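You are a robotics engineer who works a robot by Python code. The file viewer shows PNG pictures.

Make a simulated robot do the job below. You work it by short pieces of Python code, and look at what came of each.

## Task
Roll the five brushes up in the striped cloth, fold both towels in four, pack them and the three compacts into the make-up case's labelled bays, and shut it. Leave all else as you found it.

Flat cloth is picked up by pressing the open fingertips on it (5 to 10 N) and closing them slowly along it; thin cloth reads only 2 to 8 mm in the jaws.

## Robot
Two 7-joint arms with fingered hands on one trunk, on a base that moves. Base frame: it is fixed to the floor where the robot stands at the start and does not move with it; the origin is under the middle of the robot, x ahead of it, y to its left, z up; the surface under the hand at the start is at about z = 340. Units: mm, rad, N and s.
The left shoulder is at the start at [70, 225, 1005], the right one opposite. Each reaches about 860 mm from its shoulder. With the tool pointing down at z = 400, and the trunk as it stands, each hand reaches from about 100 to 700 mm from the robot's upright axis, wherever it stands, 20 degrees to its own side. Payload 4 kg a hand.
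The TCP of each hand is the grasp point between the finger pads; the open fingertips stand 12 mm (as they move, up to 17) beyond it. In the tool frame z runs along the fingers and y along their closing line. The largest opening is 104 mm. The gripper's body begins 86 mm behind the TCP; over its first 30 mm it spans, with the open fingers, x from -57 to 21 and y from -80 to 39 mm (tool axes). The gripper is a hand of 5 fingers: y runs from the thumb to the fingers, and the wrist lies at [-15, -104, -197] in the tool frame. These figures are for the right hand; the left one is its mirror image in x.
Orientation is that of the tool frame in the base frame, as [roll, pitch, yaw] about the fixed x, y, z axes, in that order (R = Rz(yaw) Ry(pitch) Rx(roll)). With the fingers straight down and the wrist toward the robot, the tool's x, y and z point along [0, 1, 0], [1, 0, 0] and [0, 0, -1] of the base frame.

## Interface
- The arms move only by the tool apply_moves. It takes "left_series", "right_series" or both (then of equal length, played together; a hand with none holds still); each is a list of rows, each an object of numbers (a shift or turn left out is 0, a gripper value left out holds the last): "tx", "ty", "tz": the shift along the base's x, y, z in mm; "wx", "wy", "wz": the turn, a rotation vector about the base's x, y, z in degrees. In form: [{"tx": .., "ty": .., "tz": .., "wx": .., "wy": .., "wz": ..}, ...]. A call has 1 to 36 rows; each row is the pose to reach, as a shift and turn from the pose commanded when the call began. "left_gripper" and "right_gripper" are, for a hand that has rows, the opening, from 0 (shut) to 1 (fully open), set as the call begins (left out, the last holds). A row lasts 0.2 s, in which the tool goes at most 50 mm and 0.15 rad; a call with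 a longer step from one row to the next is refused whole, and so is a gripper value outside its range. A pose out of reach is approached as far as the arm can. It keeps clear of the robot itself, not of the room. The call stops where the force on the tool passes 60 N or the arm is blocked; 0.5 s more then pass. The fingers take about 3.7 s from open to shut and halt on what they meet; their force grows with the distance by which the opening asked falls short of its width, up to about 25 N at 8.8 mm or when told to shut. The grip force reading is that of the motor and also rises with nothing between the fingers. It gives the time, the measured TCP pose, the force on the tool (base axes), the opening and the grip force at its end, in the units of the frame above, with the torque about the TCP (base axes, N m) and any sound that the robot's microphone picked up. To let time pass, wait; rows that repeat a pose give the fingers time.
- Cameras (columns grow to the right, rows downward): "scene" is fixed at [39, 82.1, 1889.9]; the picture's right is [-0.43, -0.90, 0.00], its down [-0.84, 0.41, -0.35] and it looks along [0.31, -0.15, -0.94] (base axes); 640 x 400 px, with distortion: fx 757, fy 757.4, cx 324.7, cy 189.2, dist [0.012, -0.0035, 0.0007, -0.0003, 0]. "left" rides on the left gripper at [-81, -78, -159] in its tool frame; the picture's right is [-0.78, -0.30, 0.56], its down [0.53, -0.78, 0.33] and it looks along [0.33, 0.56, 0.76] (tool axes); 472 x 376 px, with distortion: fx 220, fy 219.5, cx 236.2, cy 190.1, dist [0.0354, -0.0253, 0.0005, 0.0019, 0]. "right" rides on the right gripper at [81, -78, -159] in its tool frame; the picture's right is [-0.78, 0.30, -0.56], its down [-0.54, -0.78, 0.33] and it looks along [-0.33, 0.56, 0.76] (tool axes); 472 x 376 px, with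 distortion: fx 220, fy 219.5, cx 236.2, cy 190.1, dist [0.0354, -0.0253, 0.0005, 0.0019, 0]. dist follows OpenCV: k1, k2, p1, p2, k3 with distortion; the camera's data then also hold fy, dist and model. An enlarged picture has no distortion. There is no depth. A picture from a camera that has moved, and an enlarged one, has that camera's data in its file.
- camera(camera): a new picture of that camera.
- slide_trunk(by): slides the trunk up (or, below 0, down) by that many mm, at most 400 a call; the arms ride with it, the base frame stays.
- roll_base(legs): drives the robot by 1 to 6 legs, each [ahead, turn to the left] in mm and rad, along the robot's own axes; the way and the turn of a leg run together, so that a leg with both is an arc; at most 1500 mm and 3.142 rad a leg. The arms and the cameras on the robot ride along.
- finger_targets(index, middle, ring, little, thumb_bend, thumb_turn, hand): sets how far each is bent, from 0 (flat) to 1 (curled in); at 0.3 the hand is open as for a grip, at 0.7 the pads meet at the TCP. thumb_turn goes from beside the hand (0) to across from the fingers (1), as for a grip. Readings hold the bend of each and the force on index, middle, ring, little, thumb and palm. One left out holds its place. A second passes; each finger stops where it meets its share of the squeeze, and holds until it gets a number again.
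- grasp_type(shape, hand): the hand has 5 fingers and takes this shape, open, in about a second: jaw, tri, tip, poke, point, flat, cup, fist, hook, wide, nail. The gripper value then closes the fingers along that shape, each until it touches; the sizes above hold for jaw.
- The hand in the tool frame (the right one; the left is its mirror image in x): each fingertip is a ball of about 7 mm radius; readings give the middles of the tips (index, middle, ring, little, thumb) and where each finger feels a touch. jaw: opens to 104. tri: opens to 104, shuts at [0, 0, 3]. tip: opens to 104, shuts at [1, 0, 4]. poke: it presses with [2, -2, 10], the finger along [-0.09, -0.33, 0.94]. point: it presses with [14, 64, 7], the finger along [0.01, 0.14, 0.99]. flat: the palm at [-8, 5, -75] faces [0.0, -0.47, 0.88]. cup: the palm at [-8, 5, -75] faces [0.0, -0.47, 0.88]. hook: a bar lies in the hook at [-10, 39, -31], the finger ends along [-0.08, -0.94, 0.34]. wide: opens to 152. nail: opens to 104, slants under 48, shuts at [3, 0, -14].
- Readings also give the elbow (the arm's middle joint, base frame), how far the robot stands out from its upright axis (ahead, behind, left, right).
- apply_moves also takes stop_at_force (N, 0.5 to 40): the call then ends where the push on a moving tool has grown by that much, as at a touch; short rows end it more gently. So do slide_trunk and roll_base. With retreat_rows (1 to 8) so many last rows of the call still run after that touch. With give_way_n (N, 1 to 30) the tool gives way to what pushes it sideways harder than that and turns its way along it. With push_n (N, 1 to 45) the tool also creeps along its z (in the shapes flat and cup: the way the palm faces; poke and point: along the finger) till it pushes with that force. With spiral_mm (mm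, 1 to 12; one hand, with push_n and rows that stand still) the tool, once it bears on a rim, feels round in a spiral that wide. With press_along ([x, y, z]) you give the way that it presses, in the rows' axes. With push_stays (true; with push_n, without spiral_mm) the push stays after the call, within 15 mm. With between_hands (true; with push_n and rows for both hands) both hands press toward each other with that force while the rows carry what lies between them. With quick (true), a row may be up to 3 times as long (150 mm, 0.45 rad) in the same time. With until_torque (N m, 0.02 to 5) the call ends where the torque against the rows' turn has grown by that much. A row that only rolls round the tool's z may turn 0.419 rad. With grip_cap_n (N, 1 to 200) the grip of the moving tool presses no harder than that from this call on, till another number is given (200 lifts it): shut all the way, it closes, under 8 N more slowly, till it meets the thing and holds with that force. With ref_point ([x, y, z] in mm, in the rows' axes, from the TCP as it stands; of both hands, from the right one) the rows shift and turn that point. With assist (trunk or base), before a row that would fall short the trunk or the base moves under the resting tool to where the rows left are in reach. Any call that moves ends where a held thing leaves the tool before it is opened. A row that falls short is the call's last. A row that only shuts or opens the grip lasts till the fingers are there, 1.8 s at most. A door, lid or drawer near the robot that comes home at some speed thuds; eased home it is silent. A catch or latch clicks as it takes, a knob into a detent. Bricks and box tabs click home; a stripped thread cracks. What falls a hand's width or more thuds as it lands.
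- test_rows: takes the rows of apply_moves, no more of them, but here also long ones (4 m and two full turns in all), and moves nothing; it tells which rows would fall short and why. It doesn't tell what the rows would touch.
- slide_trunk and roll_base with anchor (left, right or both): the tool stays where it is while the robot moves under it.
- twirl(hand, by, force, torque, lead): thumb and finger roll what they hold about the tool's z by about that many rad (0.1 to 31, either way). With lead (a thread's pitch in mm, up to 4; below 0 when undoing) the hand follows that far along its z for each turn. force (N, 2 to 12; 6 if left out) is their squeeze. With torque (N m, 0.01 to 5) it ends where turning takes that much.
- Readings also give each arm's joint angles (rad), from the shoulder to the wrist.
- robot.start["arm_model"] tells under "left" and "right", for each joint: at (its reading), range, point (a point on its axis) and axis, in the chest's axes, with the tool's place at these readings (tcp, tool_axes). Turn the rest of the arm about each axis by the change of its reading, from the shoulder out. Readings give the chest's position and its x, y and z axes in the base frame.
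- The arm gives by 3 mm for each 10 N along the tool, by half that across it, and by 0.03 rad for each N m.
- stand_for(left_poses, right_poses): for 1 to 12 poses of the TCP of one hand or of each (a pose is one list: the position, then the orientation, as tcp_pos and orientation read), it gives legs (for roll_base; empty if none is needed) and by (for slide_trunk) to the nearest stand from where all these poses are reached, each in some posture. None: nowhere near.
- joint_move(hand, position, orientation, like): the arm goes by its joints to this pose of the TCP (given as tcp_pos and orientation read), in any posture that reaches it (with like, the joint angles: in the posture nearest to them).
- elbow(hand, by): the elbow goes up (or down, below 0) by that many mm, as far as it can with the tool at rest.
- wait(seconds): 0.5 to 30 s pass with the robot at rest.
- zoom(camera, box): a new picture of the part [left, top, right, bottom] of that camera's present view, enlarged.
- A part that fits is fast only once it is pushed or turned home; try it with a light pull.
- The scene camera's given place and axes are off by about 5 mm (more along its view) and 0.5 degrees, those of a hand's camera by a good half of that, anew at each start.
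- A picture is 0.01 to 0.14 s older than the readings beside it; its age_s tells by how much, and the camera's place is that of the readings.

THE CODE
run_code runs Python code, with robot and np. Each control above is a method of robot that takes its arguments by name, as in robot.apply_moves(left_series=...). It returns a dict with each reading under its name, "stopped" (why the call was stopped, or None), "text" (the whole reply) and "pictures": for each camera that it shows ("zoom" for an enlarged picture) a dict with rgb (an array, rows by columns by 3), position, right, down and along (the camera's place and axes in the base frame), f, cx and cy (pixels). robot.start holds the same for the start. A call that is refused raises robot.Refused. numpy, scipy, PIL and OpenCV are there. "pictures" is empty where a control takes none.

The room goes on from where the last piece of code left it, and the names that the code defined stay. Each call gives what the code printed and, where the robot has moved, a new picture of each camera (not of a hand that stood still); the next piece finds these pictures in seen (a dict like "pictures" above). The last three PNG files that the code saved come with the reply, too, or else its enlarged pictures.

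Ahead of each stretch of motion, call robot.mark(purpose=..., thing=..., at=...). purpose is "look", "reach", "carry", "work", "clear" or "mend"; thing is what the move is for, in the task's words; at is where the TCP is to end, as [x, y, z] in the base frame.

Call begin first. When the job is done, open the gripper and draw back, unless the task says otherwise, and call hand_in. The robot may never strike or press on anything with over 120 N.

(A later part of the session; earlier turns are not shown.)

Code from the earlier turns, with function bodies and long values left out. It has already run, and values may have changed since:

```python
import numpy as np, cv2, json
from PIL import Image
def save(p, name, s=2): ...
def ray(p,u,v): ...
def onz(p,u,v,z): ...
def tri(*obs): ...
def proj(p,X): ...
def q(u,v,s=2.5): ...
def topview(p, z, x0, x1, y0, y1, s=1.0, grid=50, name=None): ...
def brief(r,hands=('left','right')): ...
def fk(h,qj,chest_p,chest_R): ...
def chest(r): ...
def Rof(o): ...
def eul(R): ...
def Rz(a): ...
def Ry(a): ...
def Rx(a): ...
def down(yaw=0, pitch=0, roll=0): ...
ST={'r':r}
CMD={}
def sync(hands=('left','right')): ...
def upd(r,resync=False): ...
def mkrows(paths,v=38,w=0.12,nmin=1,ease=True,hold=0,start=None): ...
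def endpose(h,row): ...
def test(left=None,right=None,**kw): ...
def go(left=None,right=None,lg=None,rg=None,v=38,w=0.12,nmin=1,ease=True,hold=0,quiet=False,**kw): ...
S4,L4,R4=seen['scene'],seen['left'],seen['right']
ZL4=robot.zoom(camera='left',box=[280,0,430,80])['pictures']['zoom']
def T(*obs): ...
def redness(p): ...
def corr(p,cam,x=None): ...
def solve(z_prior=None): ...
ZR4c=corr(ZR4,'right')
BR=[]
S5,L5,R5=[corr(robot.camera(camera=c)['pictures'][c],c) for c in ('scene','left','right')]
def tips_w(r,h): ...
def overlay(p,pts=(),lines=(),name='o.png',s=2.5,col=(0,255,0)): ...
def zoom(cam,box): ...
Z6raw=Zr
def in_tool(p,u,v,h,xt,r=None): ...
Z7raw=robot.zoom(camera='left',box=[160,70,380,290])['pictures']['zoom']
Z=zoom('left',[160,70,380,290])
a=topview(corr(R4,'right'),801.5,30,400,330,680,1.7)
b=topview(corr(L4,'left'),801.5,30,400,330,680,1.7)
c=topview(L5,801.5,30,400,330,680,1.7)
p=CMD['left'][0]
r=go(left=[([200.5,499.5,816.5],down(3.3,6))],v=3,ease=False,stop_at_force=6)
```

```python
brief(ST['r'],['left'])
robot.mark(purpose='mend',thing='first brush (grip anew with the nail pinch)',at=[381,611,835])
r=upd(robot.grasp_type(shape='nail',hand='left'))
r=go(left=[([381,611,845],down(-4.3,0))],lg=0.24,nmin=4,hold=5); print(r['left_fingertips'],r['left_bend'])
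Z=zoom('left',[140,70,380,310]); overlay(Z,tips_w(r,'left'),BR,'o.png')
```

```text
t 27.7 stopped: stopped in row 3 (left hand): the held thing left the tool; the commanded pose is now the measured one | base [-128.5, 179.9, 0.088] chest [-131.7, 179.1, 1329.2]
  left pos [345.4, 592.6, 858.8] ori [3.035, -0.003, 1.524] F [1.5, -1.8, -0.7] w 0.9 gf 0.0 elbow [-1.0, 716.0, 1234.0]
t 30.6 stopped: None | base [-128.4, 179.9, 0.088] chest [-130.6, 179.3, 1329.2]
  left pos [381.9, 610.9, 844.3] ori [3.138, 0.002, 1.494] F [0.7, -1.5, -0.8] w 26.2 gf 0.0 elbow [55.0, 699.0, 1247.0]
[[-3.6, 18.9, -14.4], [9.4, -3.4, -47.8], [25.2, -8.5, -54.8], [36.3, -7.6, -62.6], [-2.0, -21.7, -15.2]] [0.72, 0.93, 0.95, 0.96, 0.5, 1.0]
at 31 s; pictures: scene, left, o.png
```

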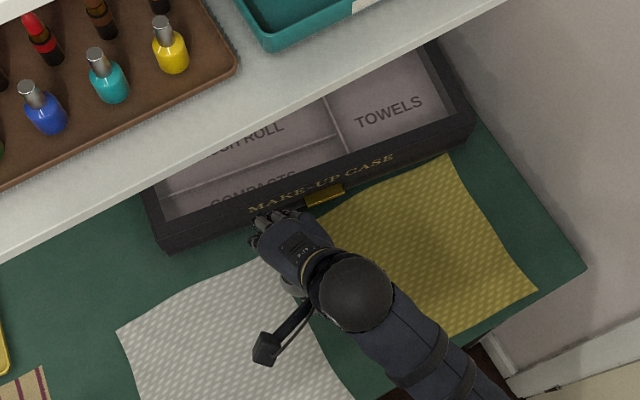

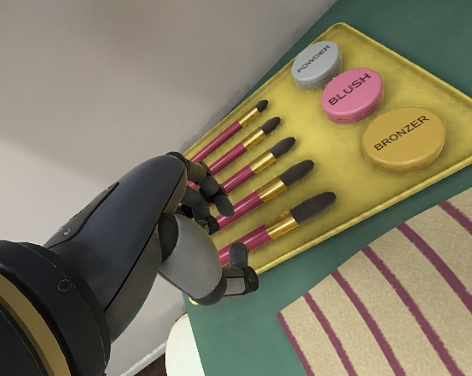

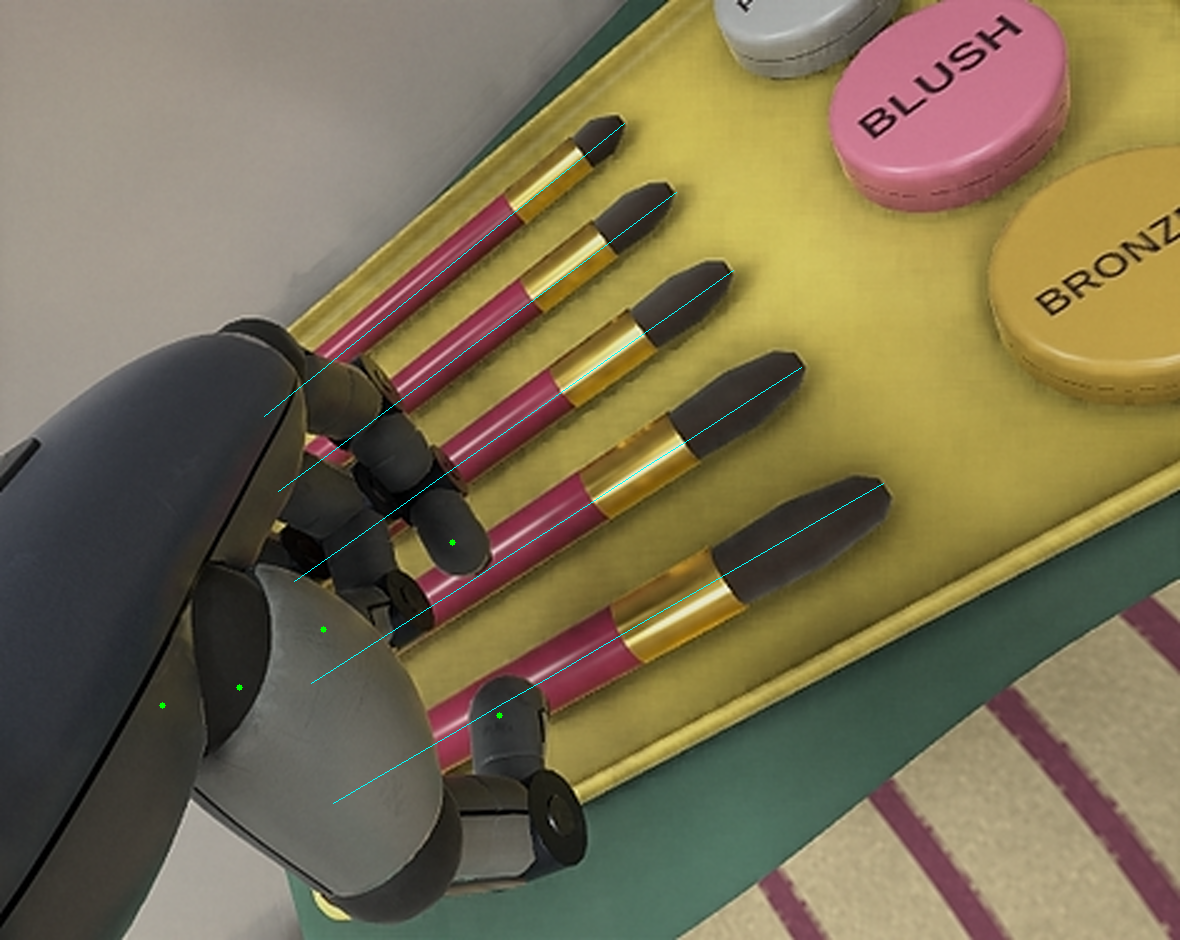

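```python
for n,uv,xt in [('DIP',(450,472),-11.5),('PIP',(378,380),-13),('MCP',(265,340),-14),('thumbIP',(557,815),-11),('thumbIP',(557,815),-13)]: print(n,in_tool(Z,*q(*uv),'left',xt))
# near rim, from three views
Z6=corr(Z6raw,'left');Z7=corr(Z7raw,'left')
for zz in (808,810,812):
    print(zz,'rim',onz(Z6,*q(570,788),zz),onz(Z6,*q(1170,457),zz),'|',onz(ZR4c,*q(258,200),zz),onz(ZR4c,*q(322,640),zz),'|',onz(corr(ZL4,'left'),*q(600,385),zz))
    print(zz,'far rim',onz(Z6,*q(300,247),zz),onz(Z6,*q(560,30),zz),'|',onz(ZR4c,*q(742,350),zz))
print('table back',onz(Z6,*q(440,115),800),onz(Z6,*q(548,5),800))
```

```text
DIP [-11.5  31.4 -19.7]
PIP [-13.   46.8 -40.6]
MCP [-14.   35.8 -75.5]
thumbIP [-11.  -45.3 -22.4]
thumbIP [-13.  -46.3 -26.2]
808 rim [352.9 626.1 808. ] [347.2 485.4 808. ] | [353.8 648.  808. ] [345.3 491.9 808. ] | [357.6 584.1 808. ]
808 far rim [567.  635.2 808. ] [559.2 517.6 808. ] | [563.3 653.1 808. ]
810 rim [352.4 625.2 810. ] [346.8 485.9 810. ] | [352.6 645.6 810. ] [344.1 490.6 810. ] | [355.2 583.5 810. ]
810 far rim [564.5 634.3 810. ] [556.7 517.8 810. ] | [560.6 650.7 810. ]
812 rim [351.9 624.3 812. ] [346.3 486.4 812. ] | [351.3 643.2 812. ] [342.9 489.3 812. ] | [352.7 583.  812. ]
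812 far rim [561.9 633.3 812. ] [554.3 517.9 812. ] | [558.  648.3 812. ]
table back [578.8 566.9 800. ] [583.3 514.6 800. ]
at 31 s; pictures: none, as the robot has not moved
```

```python
class Stop(Exception): pass
def chk(r):
    if r['stopped']: 
        brief(r); raise Stop(r['stopped'])
    return r
def feel(r,h): print('  forces',r[h+'_finger forces'],'touch',r.get(h+'_touch'),'w',r[h+'_width'],'gf',r[h+'_grasp_force'])
r=upd(robot.grasp_type(shape='jaw',hand='left'))
r=chk(go(left=[([381,611,836],down(-4.3,-2))],lg=0.175,nmin=2,hold=10,quiet=True)); print(r['left_width'])
r=chk(go(left=[([381,611,820],None),([379,611,814.5],None)],v=4,hold=1)); feel(r,'left'); print(tips_w(r,'left'))
Z=zoom('left',[160,70,380,290]); overlay(Z,tips_w(r,'left'),BR,'o.png')
```

```text
16.7
t 35.9 stopped: None | base [-128.4, 179.9, 0.088] chest [-131.2, 178.8, 1329.3]
  left pos [381.3, 610.8, 816.3] ori [-3.112, 0.0, 1.496] F [0.9, -2.1, 4.5] w 17.6 gf 0.0 elbow [70.0, 688.0, 1234.0]
  forces [3.8, 0.1, 0.1, 0.0, 0.1, 0.0] touch [[-9.9, 16.0, 12.0], None, None, None, None] w 17.6 gf 0.0
[[395.1 603.7 812. ]
 [397.6 620.4 812. ]
 [401.2 637.6 815.4]
 [403.8 651.5 827.5]
 [364.1 611.3 813.8]]
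at 36 s; pictures: scene, left, o.png
```

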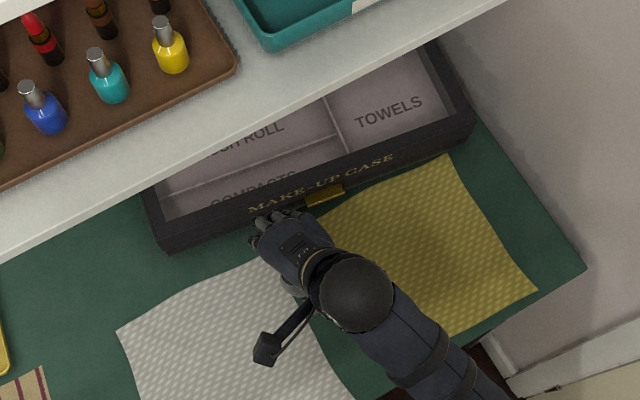

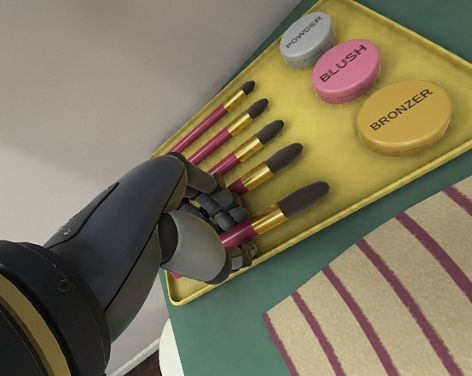

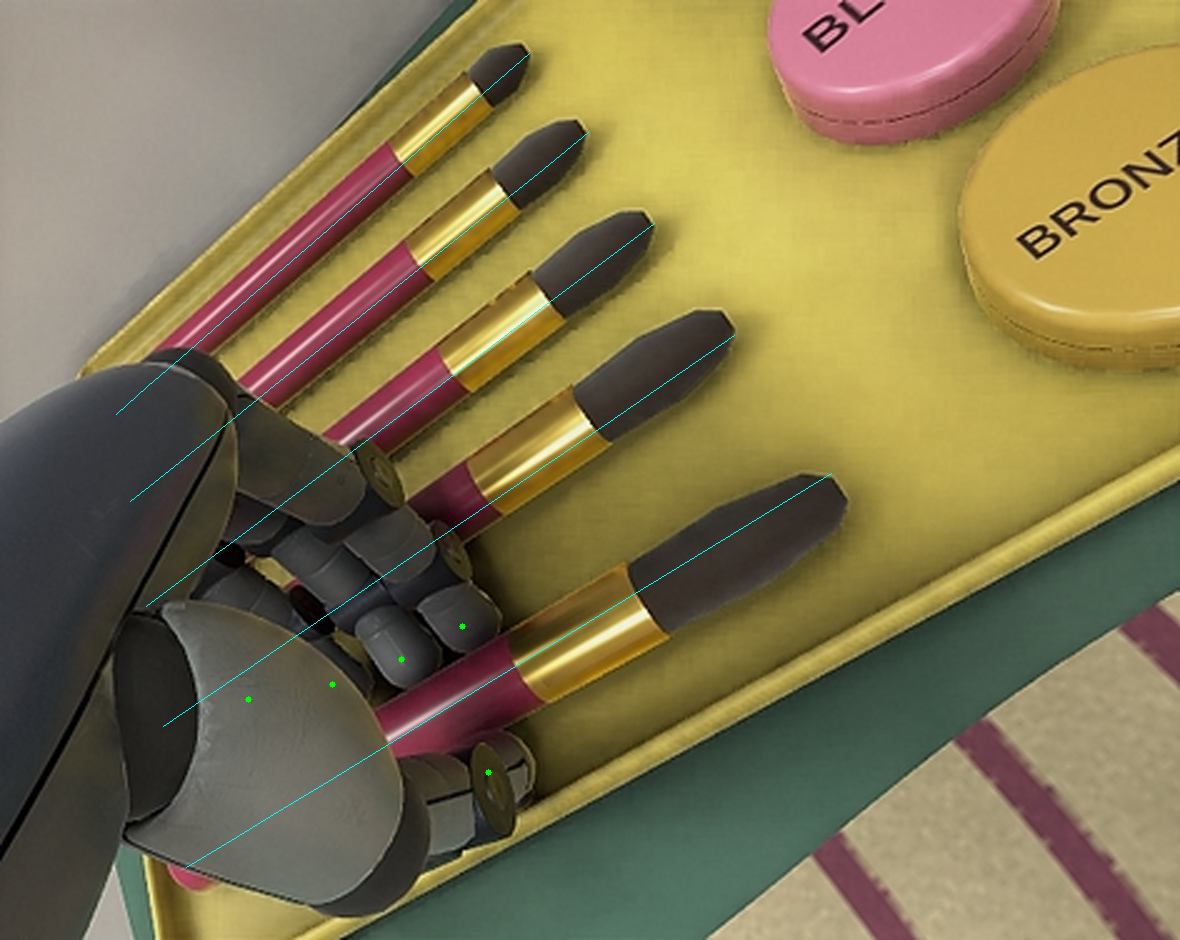

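```python
r=go(left=[CMD['left']],lg=0.0,grip_cap_n=5,push_n=4); feel(r,'left'); print(tips_w(r,'left'))
p=CMD['left'][0]
r=go(left=[(p+[0,0,24],None)],v=8); feel(r,'left')
Z=zoom('left',[160,70,380,290]); overlay(Z,tips_w(r,'left'),BR,'o.png')
```

```text
t 37.0 stopped: None | base [-128.4, 179.9, 0.088] chest [-130.9, 178.9, 1329.2]
  left pos [380.8, 610.8, 816.5] ori [-3.11, -0.002, 1.494] F [1.3, -2.3, 3.6] w 13.0 gf 5.1 elbow [69.0, 688.0, 1234.0]
  forces [3.5, 1.4, 1.4, 0.1, 6.1, 0.0] touch [[-6.1, 8.5, 5.2], [11.6, 7.9, 4.6], [28.1, 6.6, 2.7], None, [1.0, -9.0, 4.5]] w 13.0 gf 5.1
[[394.7 604.  811.7]
 [395.5 621.1 811.8]
 [394.9 637.3 815.4]
 [395.1 652.8 828.2]
 [366.8 612.  813.7]]
t 38.2 stopped: stopped in row 5 (left hand): the held thing left the tool; the commanded pose is now the measured one | base [-128.4, 179.9, 0.088] chest [-130.7, 179.3, 1329.2]
  left pos [379.5, 611.1, 836.7] ori [-3.107, -0.002, 1.494] F [1.0, -2.2, -3.0] w 5.1 gf 0.1 elbow [63.0, 695.0, 1248.0]
  forces [0.1, 0.1, 0.0, 0.0, 0.1, 0.0] touch None w 5.1 gf 0.1
at 38 s; pictures: scene, left, o.png
```

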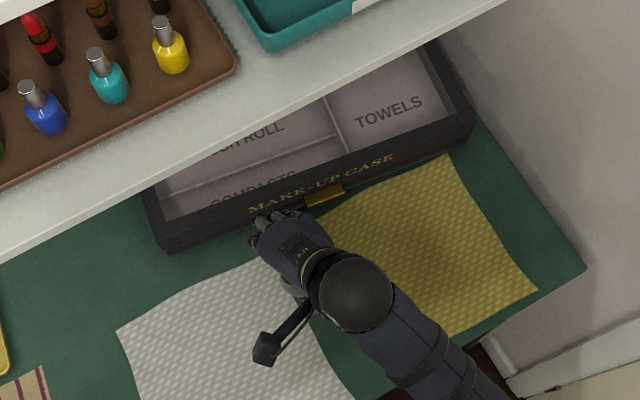

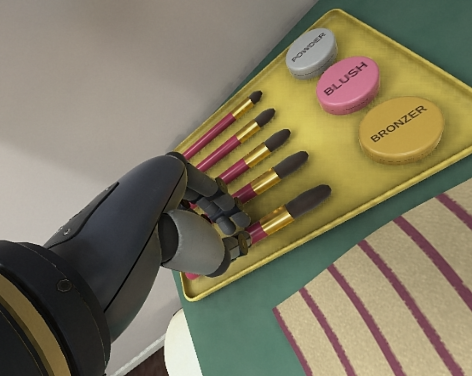

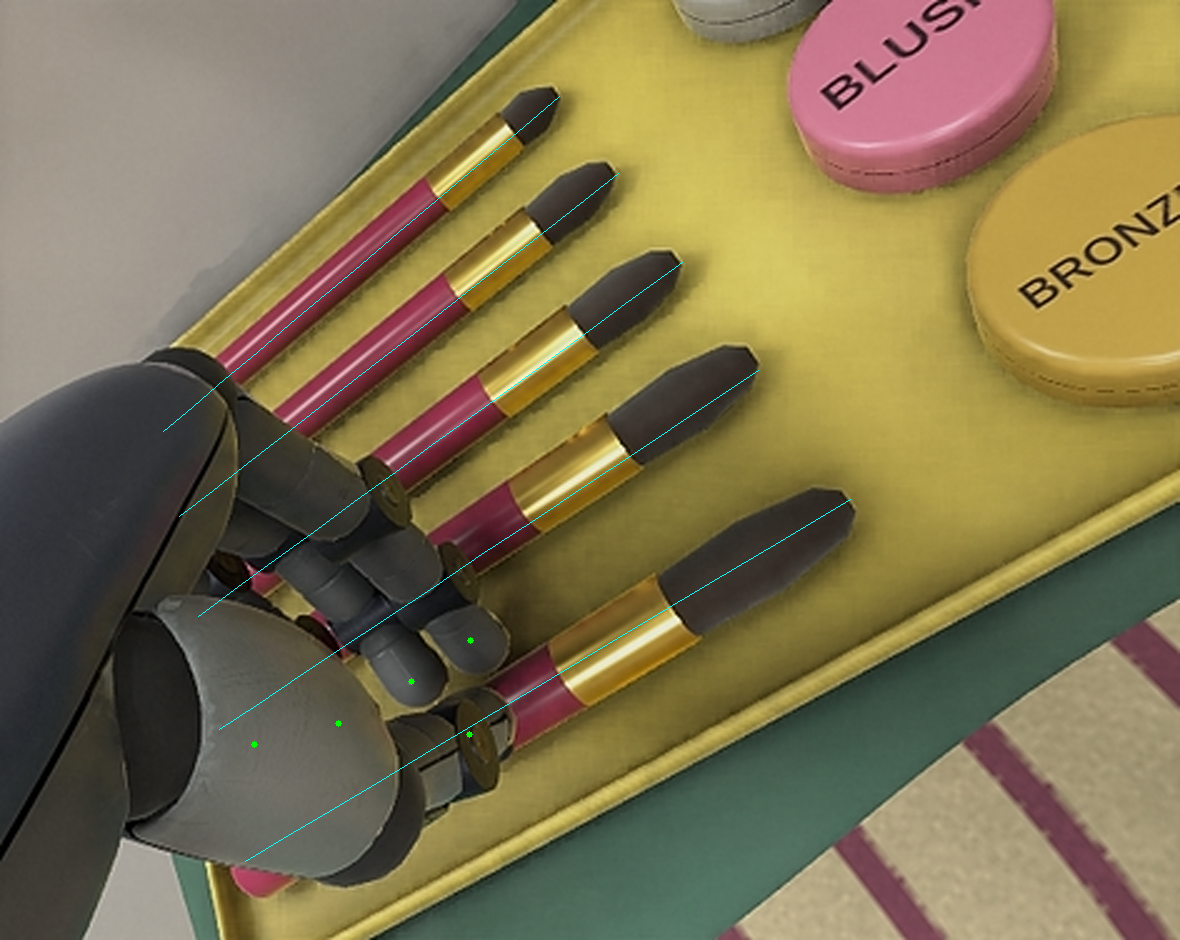

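```python
r=upd(robot.grasp_type(shape='nail',hand='left'))
r=chk(go(left=[([383,613,830],down(-4.3,0))],lg=0.2,nmin=2,hold=10,quiet=True)); print(r['left_width'],r['left_fingertips'])
r=chk(go(left=[([383.5,613,812],None),([384,613,803],None)],v=8,quiet=True)); feel(r,'left')
r=chk(go(left=[([391,612.5,801.5],None),([397,612,799],None)],v=3,stop_at_force=9)); feel(r,'left'); print(tips_w(r,'left'))
Z=zoom('left',[160,70,380,290]); overlay(Z,tips_w(r,'left'),BR,'o.png')
```

```text
21.3 [[-2.9, 18.1, -14.3], [8.9, -4.1, -47.8], [25.3, -7.5, -55.7], [37.8, -8.7, -61.9], [-2.1, -17.6, -14.8]]
  forces [6.5, 0.0, 0.1, 0.0, 0.0, 0.0] touch [[-1.7, 35.9, -13.7], None, None, None, None] w 21.3 gf 0.0
t 44.9 stopped: None | base [-128.4, 179.9, 0.088] chest [-130.3, 179.2, 1329.1]
  left pos [397.0, 611.7, 799.9] ori [3.142, -0.002, 1.494] F [1.2, -1.6, 2.2] w 21.1 gf 0.0 elbow [79.1, 676.0, 1218.0]
  forces [0.0, 0.1, 0.0, 0.0, 2.3, 0.1] touch [None, None, None, None, [0.3, -41.5, -11.2]] w 21.1 gf 0.0
[[415.9 607.8 812. ]
 [393.6 620.8 847.7]
 [391.5 637.4 855.7]
 [391.2 649.9 861.9]
 [378.1 611.2 815.2]]
at 45 s; pictures: scene, left, o.png
```

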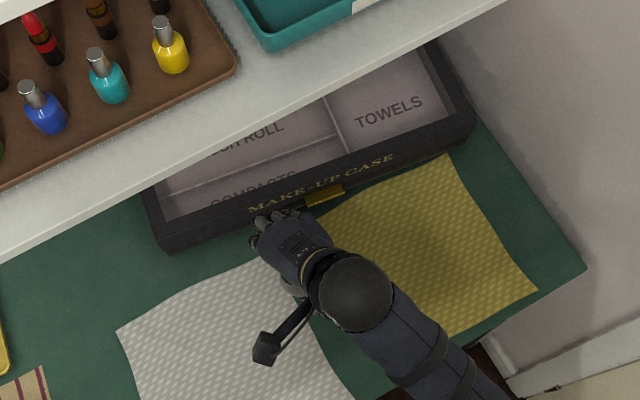

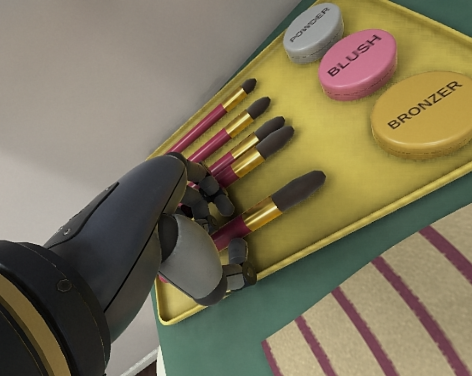

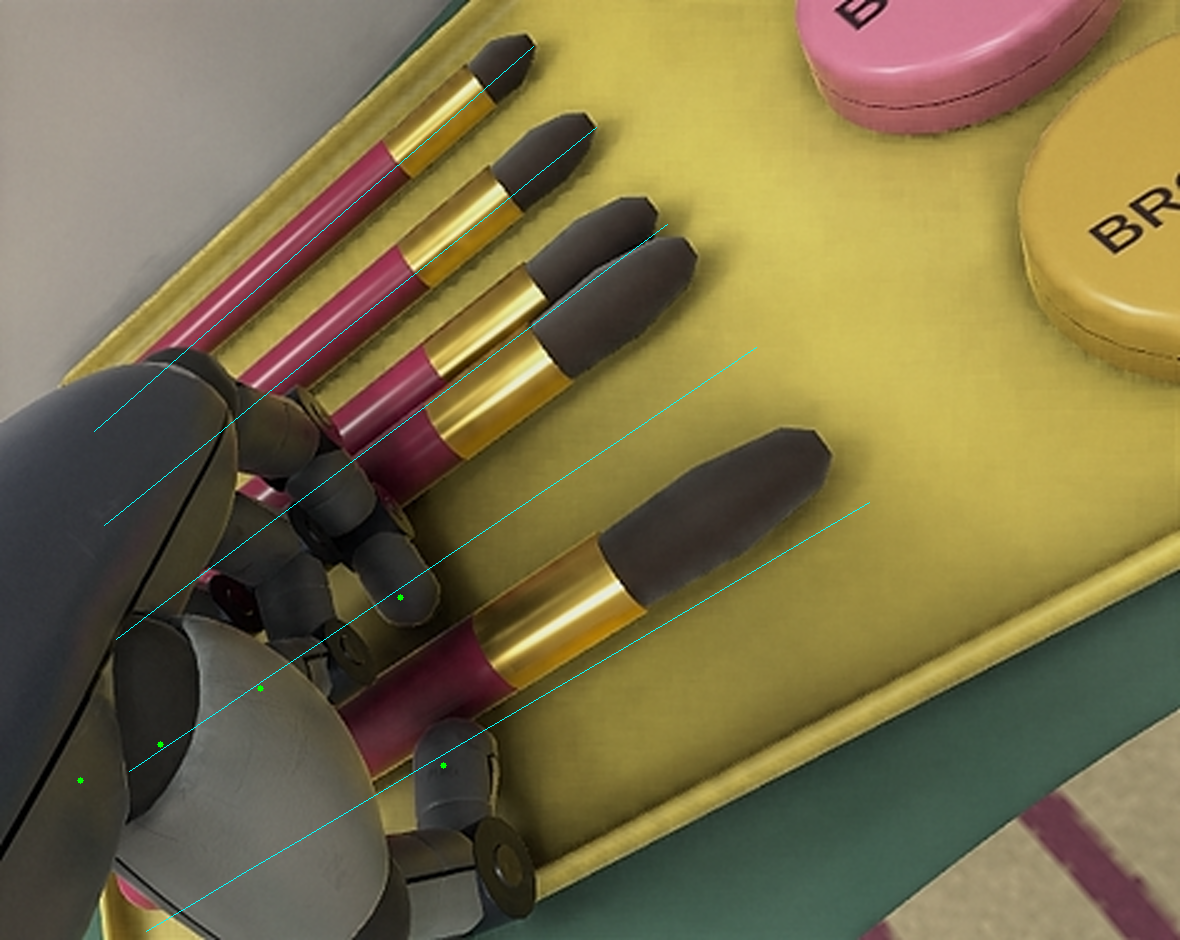

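```python
r=chk(go(left=[([401,611.5,799.5],down(-4.3,1)),([404.5,611,797],down(-4.3,2))],v=3,hold=1,quiet=True)); feel(r,'left'); print(r['left_tcp_pos'],tips_w(r,'left')[[0,4]])
r=go(left=[CMD['left']],lg=0.0,grip_cap_n=5,push_n=3); feel(r,'left'); print(tips_w(r,'left')[[0,4]])
Z=zoom('left',[160,70,380,290]); overlay(Z,tips_w(r,'left'),(),'o.png')
```

```text
forces [0.0, 0.0, 0.0, 0.0, 0.6, 0.0] touch [None, None, None, None, [-2.7, -18.1, -8.2]] w 21.3 gf 0.0
[404.6, 610.5, 797.2] [[421.8 606.8 810.4]
 [386.1 608.6 811.7]]
t 47.8 stopped: None | base [-128.4, 179.9, 0.088] chest [-131.2, 178.9, 1329.2]
  left pos [405.2, 610.9, 796.5] ori [3.108, 0.002, 1.496] F [0.6, -2.5, 4.3] w 13.6 gf 4.9 elbow [78.0, 672.0, 1208.0]
  forces [7.0, 0.0, 0.1, 0.0, 6.9, 0.0] touch [[-3.8, 9.2, -12.9], None, None, None, [-2.4, -9.7, -13.0]] w 13.6 gf 4.9
[[416.9 607.5 810.4]
 [389.2 609.1 811.5]]
at 48 s; pictures: scene, left, o.png
```

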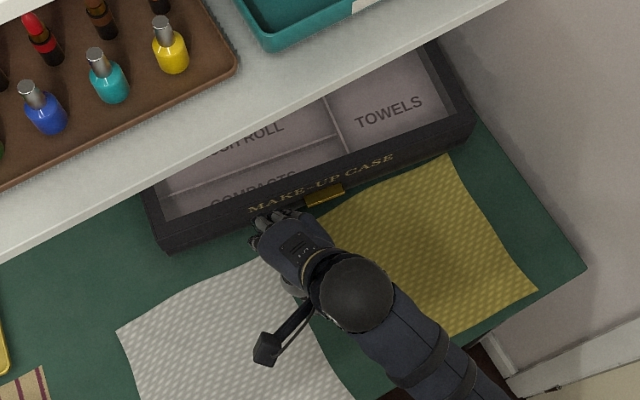

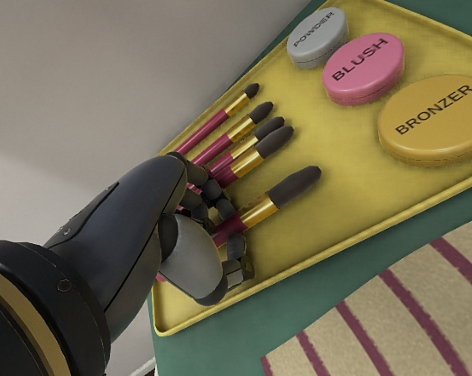

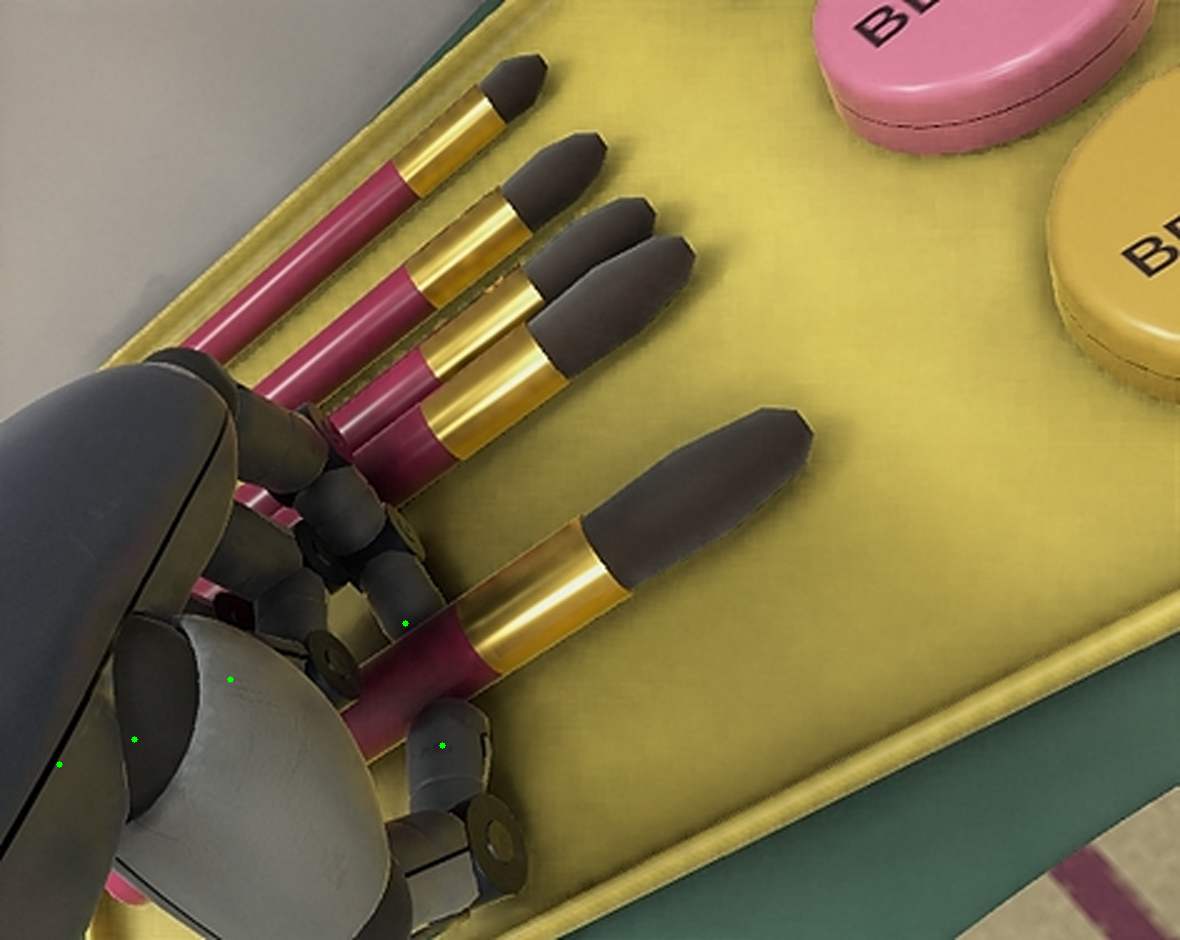

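```python
p=CMD['left'][0]
r=go(left=[(p+[0,0,26],None)],v=8); feel(r,'left'); print(r['left_fingertips'])
Z=zoom('left',[160,70,380,290]); overlay(Z,tips_w(r,'left'),(),'o.png')
```

```text
t 49.3 stopped: None | base [-128.4, 179.9, 0.088] chest [-130.6, 179.2, 1329.2]
  left pos [404.5, 611.2, 820.4] ori [3.11, 0.002, 1.496] F [-0.1, -3.5, -0.8] w 13.0 gf 5.3 elbow [72.0, 683.0, 1225.0]
  forces [4.1, 0.0, 0.1, 0.1, 4.2, 0.1] touch [[-2.8, 9.3, -14.3], None, None, None, [-1.9, -8.7, -14.6]] w 13.0 gf 5.3
[[-3.2, 14.1, -13.2], [9.2, -3.2, -56.9], [25.5, -5.0, -63.6], [37.1, -6.1, -68.8], [-3.4, -15.3, -15.1]]
at 49 s; pictures: scene, left, o.png
```

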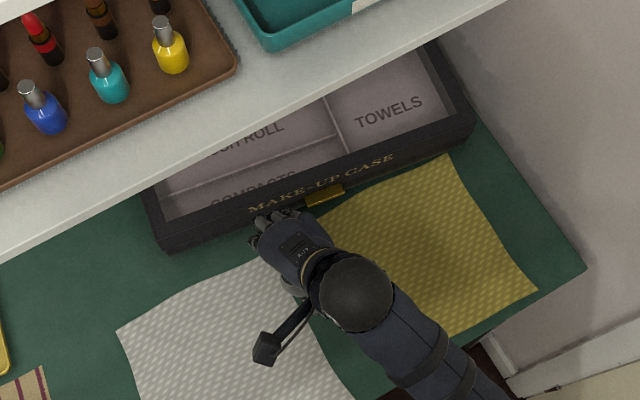

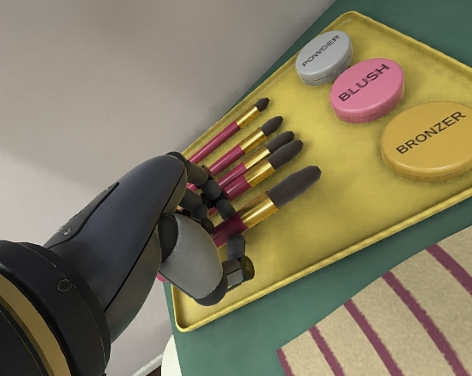

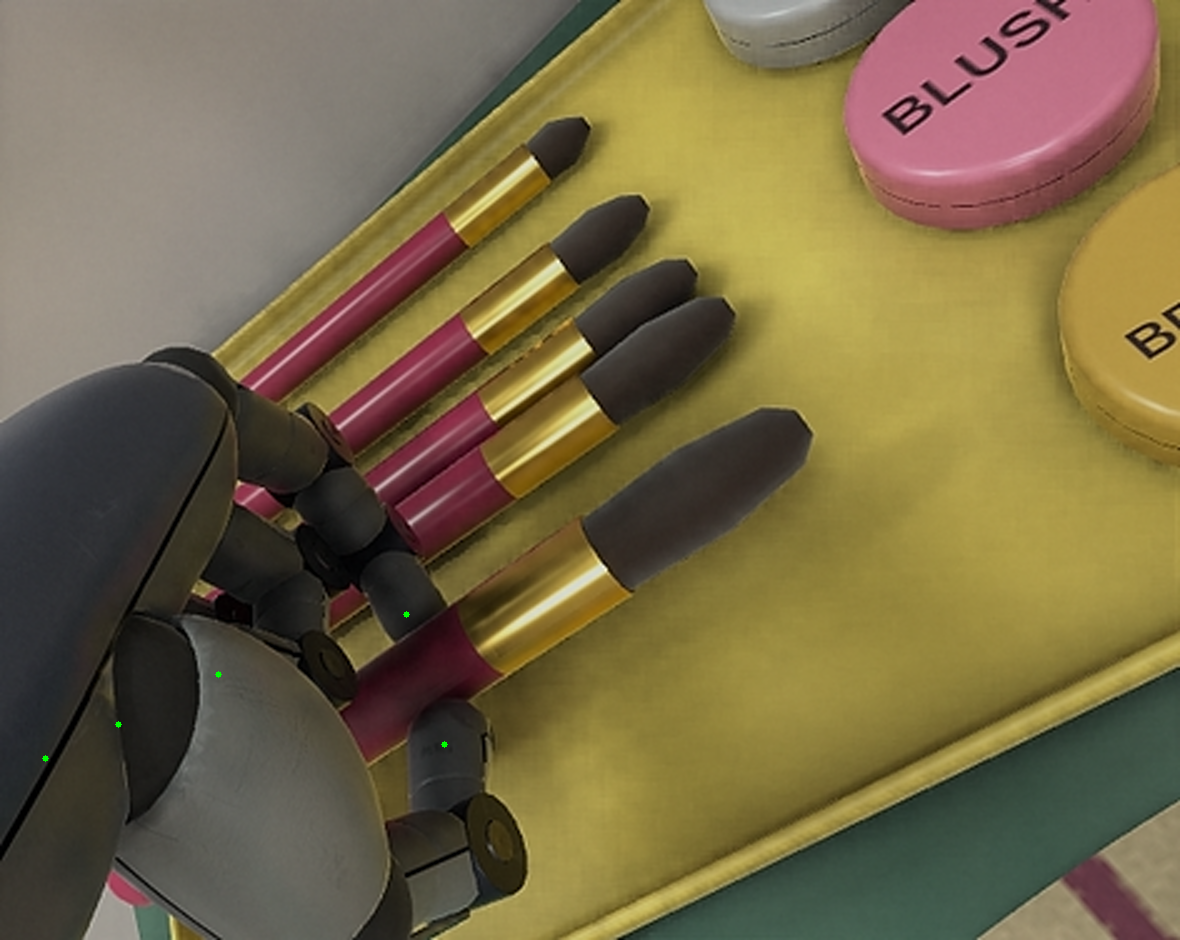

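```python
def in_tool_z(p,u,v,h,zt,r=None):
    r=r or ST['r'];P=np.array(r[h+'_tcp_pos']);R=Rof(r[h+'_orientation']);o,d=ray(p,u,v);o=R.T@(o-P);d=R.T@d
    return o+d*(zt-o[2])/d[2]
print(in_tool_z(Z,*q(802,425),'left',-14.5),in_tool_z(Z,*q(482,640),'left',-14.5))
robot.mark(purpose='carry',thing='first brush onto the striped cloth',at=[200,499,798])
r=chk(go(left=[([375,600,836],down(-3,2)),([240,520,832],down(3,2)),([201,500,810],down(3.3,2)),([200.5,499.5,798],None)],v=26)); feel(r,'left')
Z=zoom('left',[140,100,400,340]); save(Z,'o.png',2)
```

```text
[-85.8   1.5 -14.5] [-17.6  -0.9 -14.5]
t 52.1 stopped: None | base [-128.4, 179.9, 0.088] chest [-130.6, 179.3, 1329.6]
  left pos [200.0, 499.7, 795.8] ori [3.108, -0.005, 1.63] F [-0.1, -2.6, 1.0] w 12.8 gf 5.2 elbow [-49.0, 705.0, 1186.0]
  forces [4.2, 0.0, 0.0, 0.1, 4.2, 0.1] touch [[-3.0, 8.4, -13.9], None, None, None, [-1.9, -8.9, -14.4]] w 12.8 gf 5.2
at 52 s; pictures: scene, left, o.png
```

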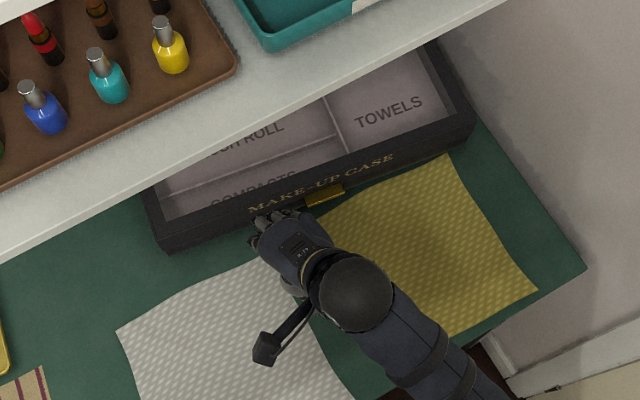

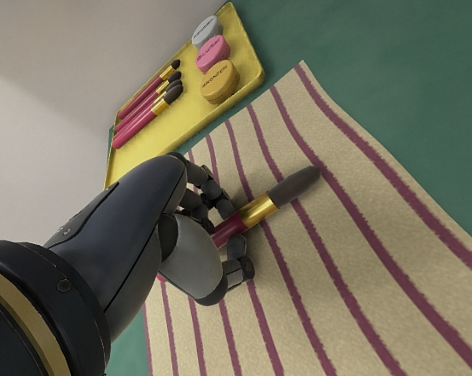

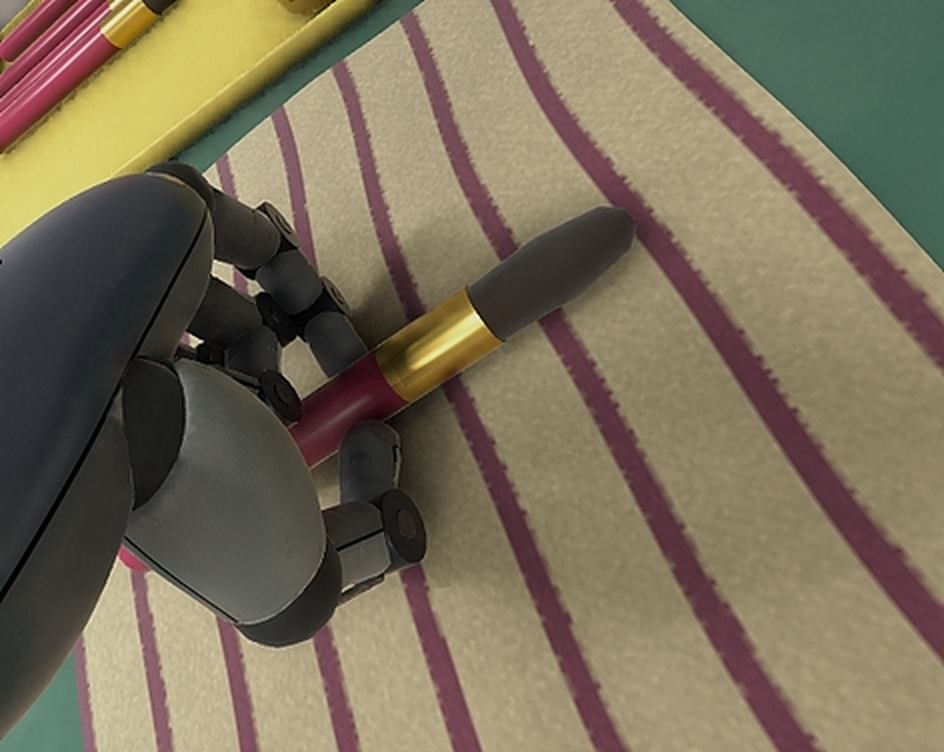

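```python
robot.mark(purpose='clear',thing='first brush',at=[205,503,825])
p=CMD['left'][0]
r=chk(go(left=[(p+[0,0,1],None)],lg=0.21,quiet=True)); feel(r,'left')
robot.mark(purpose='reach',thing='second brush',at=[470,607,830])
r=chk(go(left=[(p+[2,1,25],None),([300,550,845],down(0,4)),([470,607,832],down(-4.3,10))],v=36))
Zr=robot.zoom(camera='left',box=[140,90,400,330])['pictures']['zoom'];Z=corr(Zr,'left'); overlay(Z,tips_w(r,'left'),BR,'o.png')
```

```text
forces [0.0, 0.1, 0.0, 0.1, 0.0, 0.1] touch None w 17.2 gf 0.1
t 55.5 stopped: None | base [-128.5, 179.9, 0.088] chest [-130.7, 179.3, 1328.6]
  left pos [469.5, 607.2, 829.7] ori [2.964, -0.002, 1.498] F [1.4, -3.3, 0.8] w 22.2 gf 0.1 elbow [94.0, 659.0, 1201.0]
at 55 s; pictures: scene, left, o.png
```

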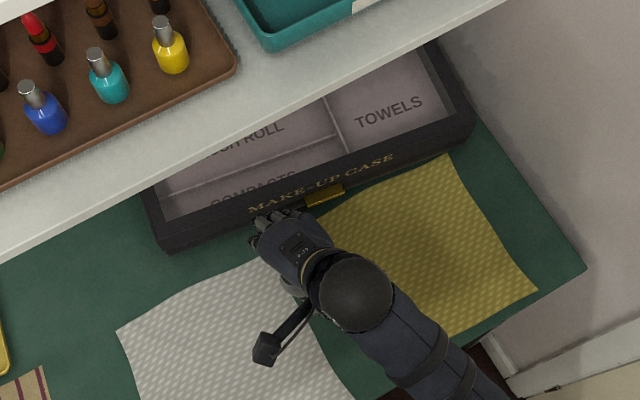

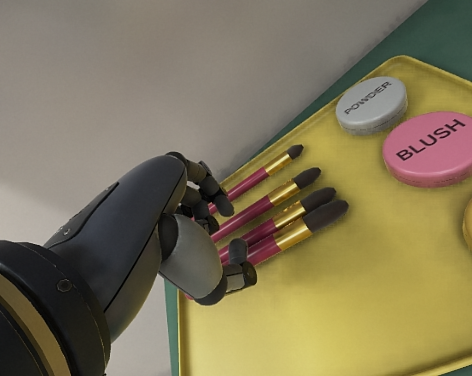

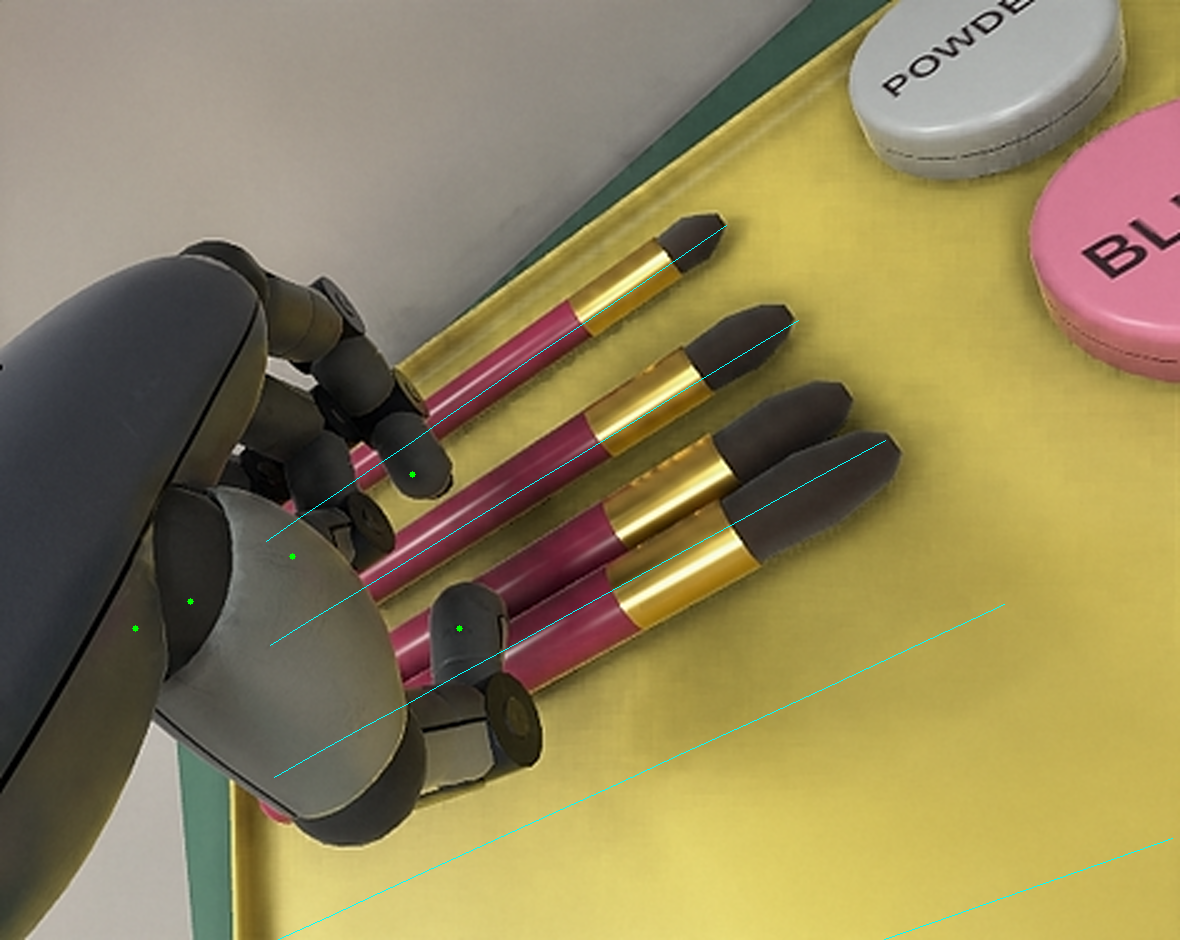

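```python
def brush(Z,tip,joint,z,L=171):
    a=onz(Z,*q(*tip),z);b=onz(Z,*q(*joint),z);ax=(b-a)/np.linalg.norm(b-a);c=a+ax*L/2
    yaw=-np.degrees(np.arctan2(ax[0],ax[1])); print('centre',c,'yaw',round(yaw,1)); return c,yaw
B2=brush(Z,(895,445),(540,660),810.8);B3=brush(Z,(848,394),(520,582),810.3);B4=brush(Z,(790,313),(400,558),809.9);B5=brush(Z,(720,220),(450,402),809.4)
print('wall line',onz(Z,*q(500,287),800),onz(Z,*q(805,5),800),'rim',onz(Z,*q(560,255),811.5),onz(Z,*q(850,35),811.5))
```

```text
centre [449.3 605.5 810.8] yaw -1.2
centre [469.7 605.7 810.3] yaw -4.5
centre [495.6 604.  809.9] yaw -4.1
centre [535.3 602.  809.4] yaw -5.0
wall line [574.6 580.1 800. ] [588.3 458.7 800. ] rim [554.5 556.4 811.5] [551.1 463.5 811.5]
at 55 s; pictures: none, as the robot has not moved
```

```python
sync(['left'])
Rs=down(-3,14)
r=chk(go(left=[([490,608,824],Rs),([490,608,815.5],Rs)],v=9,quiet=True)); feel(r,'left'); print(r['left_tcp_pos'])
r=chk(go(left=[([468,609,814],Rs),([447,610,813.2],Rs),([434,610,816],down(-3,10))],v=7,quiet=True)); feel(r,'left'); print(r['left_tcp_pos'])
Z=zoom('left',[140,90,400,330]); overlay(Z,tips_w(r,'left'),(),'o.png')
```

```text
forces [0.1, 0.0, 0.1, 0.0, 2.1, 0.0] touch [None, None, None, None, [-1.1, -36.5, -11.4]] w 22.2 gf 0.0
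[489.5, 607.6, 816.4]
  forces [0.0, 0.1, 0.0, 0.0, 0.0, 0.0] touch None w 23.1 gf 0.1
[433.6, 611.1, 815.8]
at 59 s; pictures: scene, left, o.png
```

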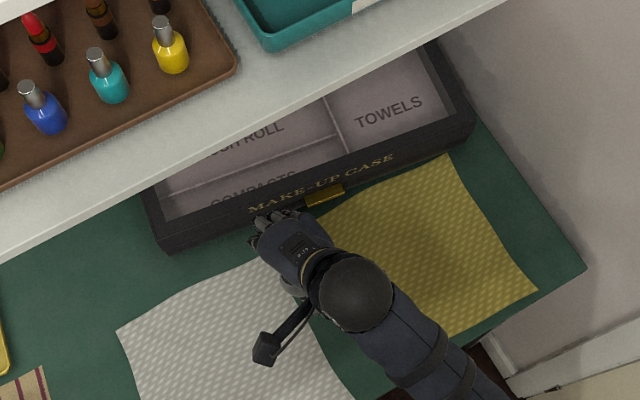

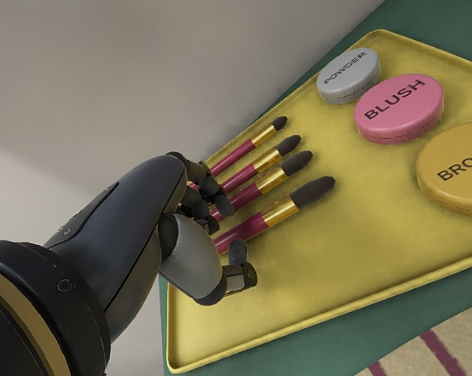

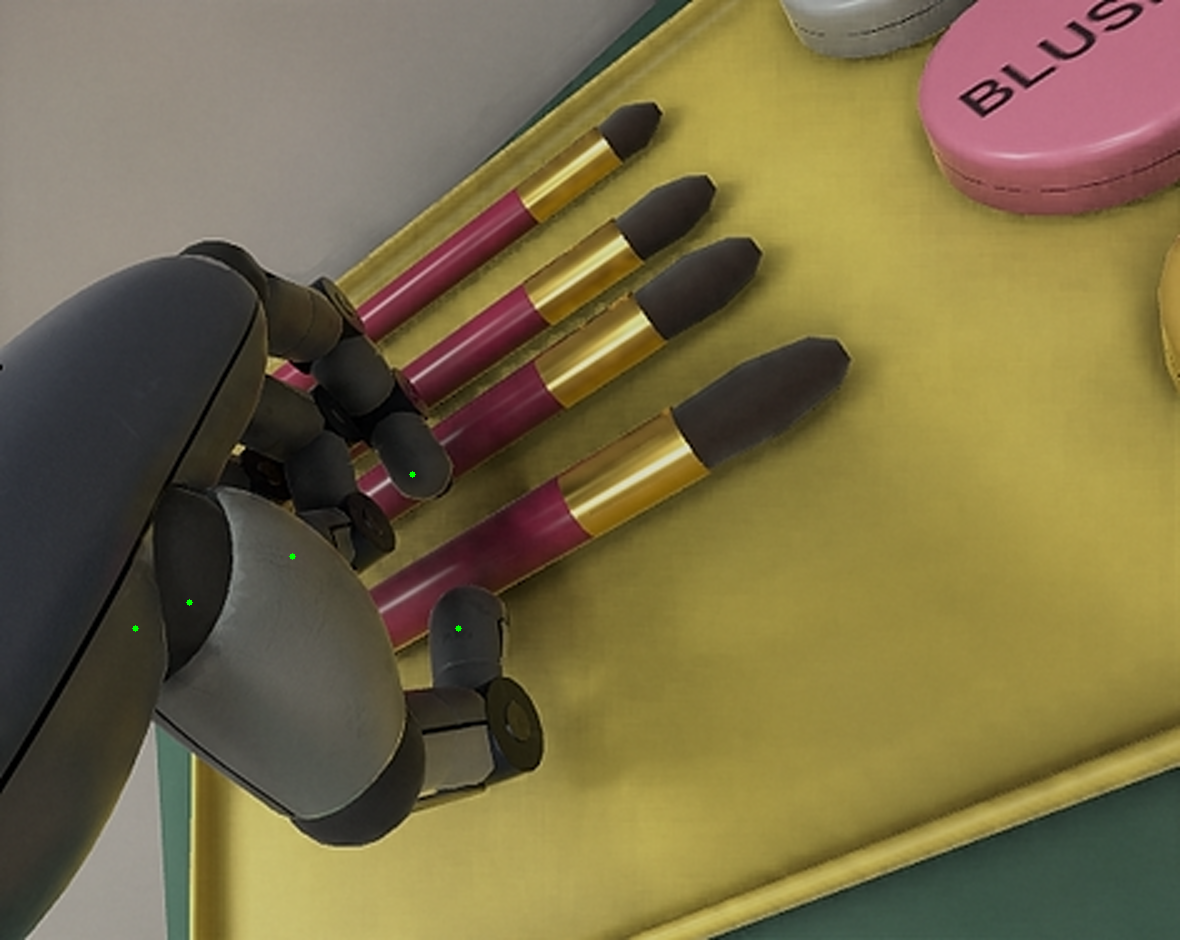

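```python
B2=brush(Z,(845,351),(400,622),810.8);B3=brush(Z,(757,247),(455,446),810.3)
```

```text
centre [431.5 605.9 810.8] yaw -2.6
centre [469.1 605.7 810.3] yaw -3.6
at 59 s; pictures: none, as the robot has not moved
```

```python
def nail_pick(c,yaw,xn,via=(),z_mid=802.0):
    # c: brush centre, xn: x of what lies behind it
    y=c[1]+3; x1=min(c[0]+0.5,xn-41); x2=min(c[0]+0.5,xn-45.5)
    chk(go(left=list(via)+[([x1,y,808],down(yaw,6)),([x1,y,z_mid],down(yaw,5)),([x2,y+0.3,796.8],down(yaw,2))],v=4.5,hold=1,quiet=True)); r=ST['r']; feel(r,'left'); print(r['left_tcp_pos'],tips_w(r,'left')[[0,4]])
    r=go(left=[CMD['left']],lg=0.0,grip_cap_n=5,push_n=3,quiet=True); feel(r,'left'); print(r['left_tcp_pos'],tips_w(r,'left')[[0,4]])
    p=CMD['left'][0]
    r=go(left=[(p+[0,0,26],None)],v=8,quiet=True); feel(r,'left'); sync(['left']); print(r['stopped'])
    return r
r=nail_pick(B2[0],B2[1],B3[0][0])
Z=zoom('left',[140,90,400,330]); overlay(Z,tips_w(r,'left'),(),'o.png')
```

```text
forces [0.1, 0.0, 0.0, 0.0, 0.4, 0.0] touch [None, None, None, None, [-1.9, -18.4, -7.3]] w 23.1 gf 0.1
[423.4, 609.5, 797.3] [[440.4 606.5 812.1]
 [403.5 608.6 811.4]]
  forces [7.0, 0.0, 0.1, 0.0, 6.6, 0.1] touch [[-4.7, 7.9, -13.3], None, None, None, [-3.4, -9.1, -14.0]] w 12.1 gf 5.3
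[423.7, 609.5, 796.8] [[434.8 606.2 811.3]
 [408.9 607.8 812.4]]
  forces [4.8, 0.1, 0.0, 0.0, 4.7, 0.1] touch [[-2.8, 9.0, -13.3], None, None, None, [-3.6, -8.9, -13.8]] w 11.4 gf 5.1
None
at 64 s; pictures: scene, left, o.png
```

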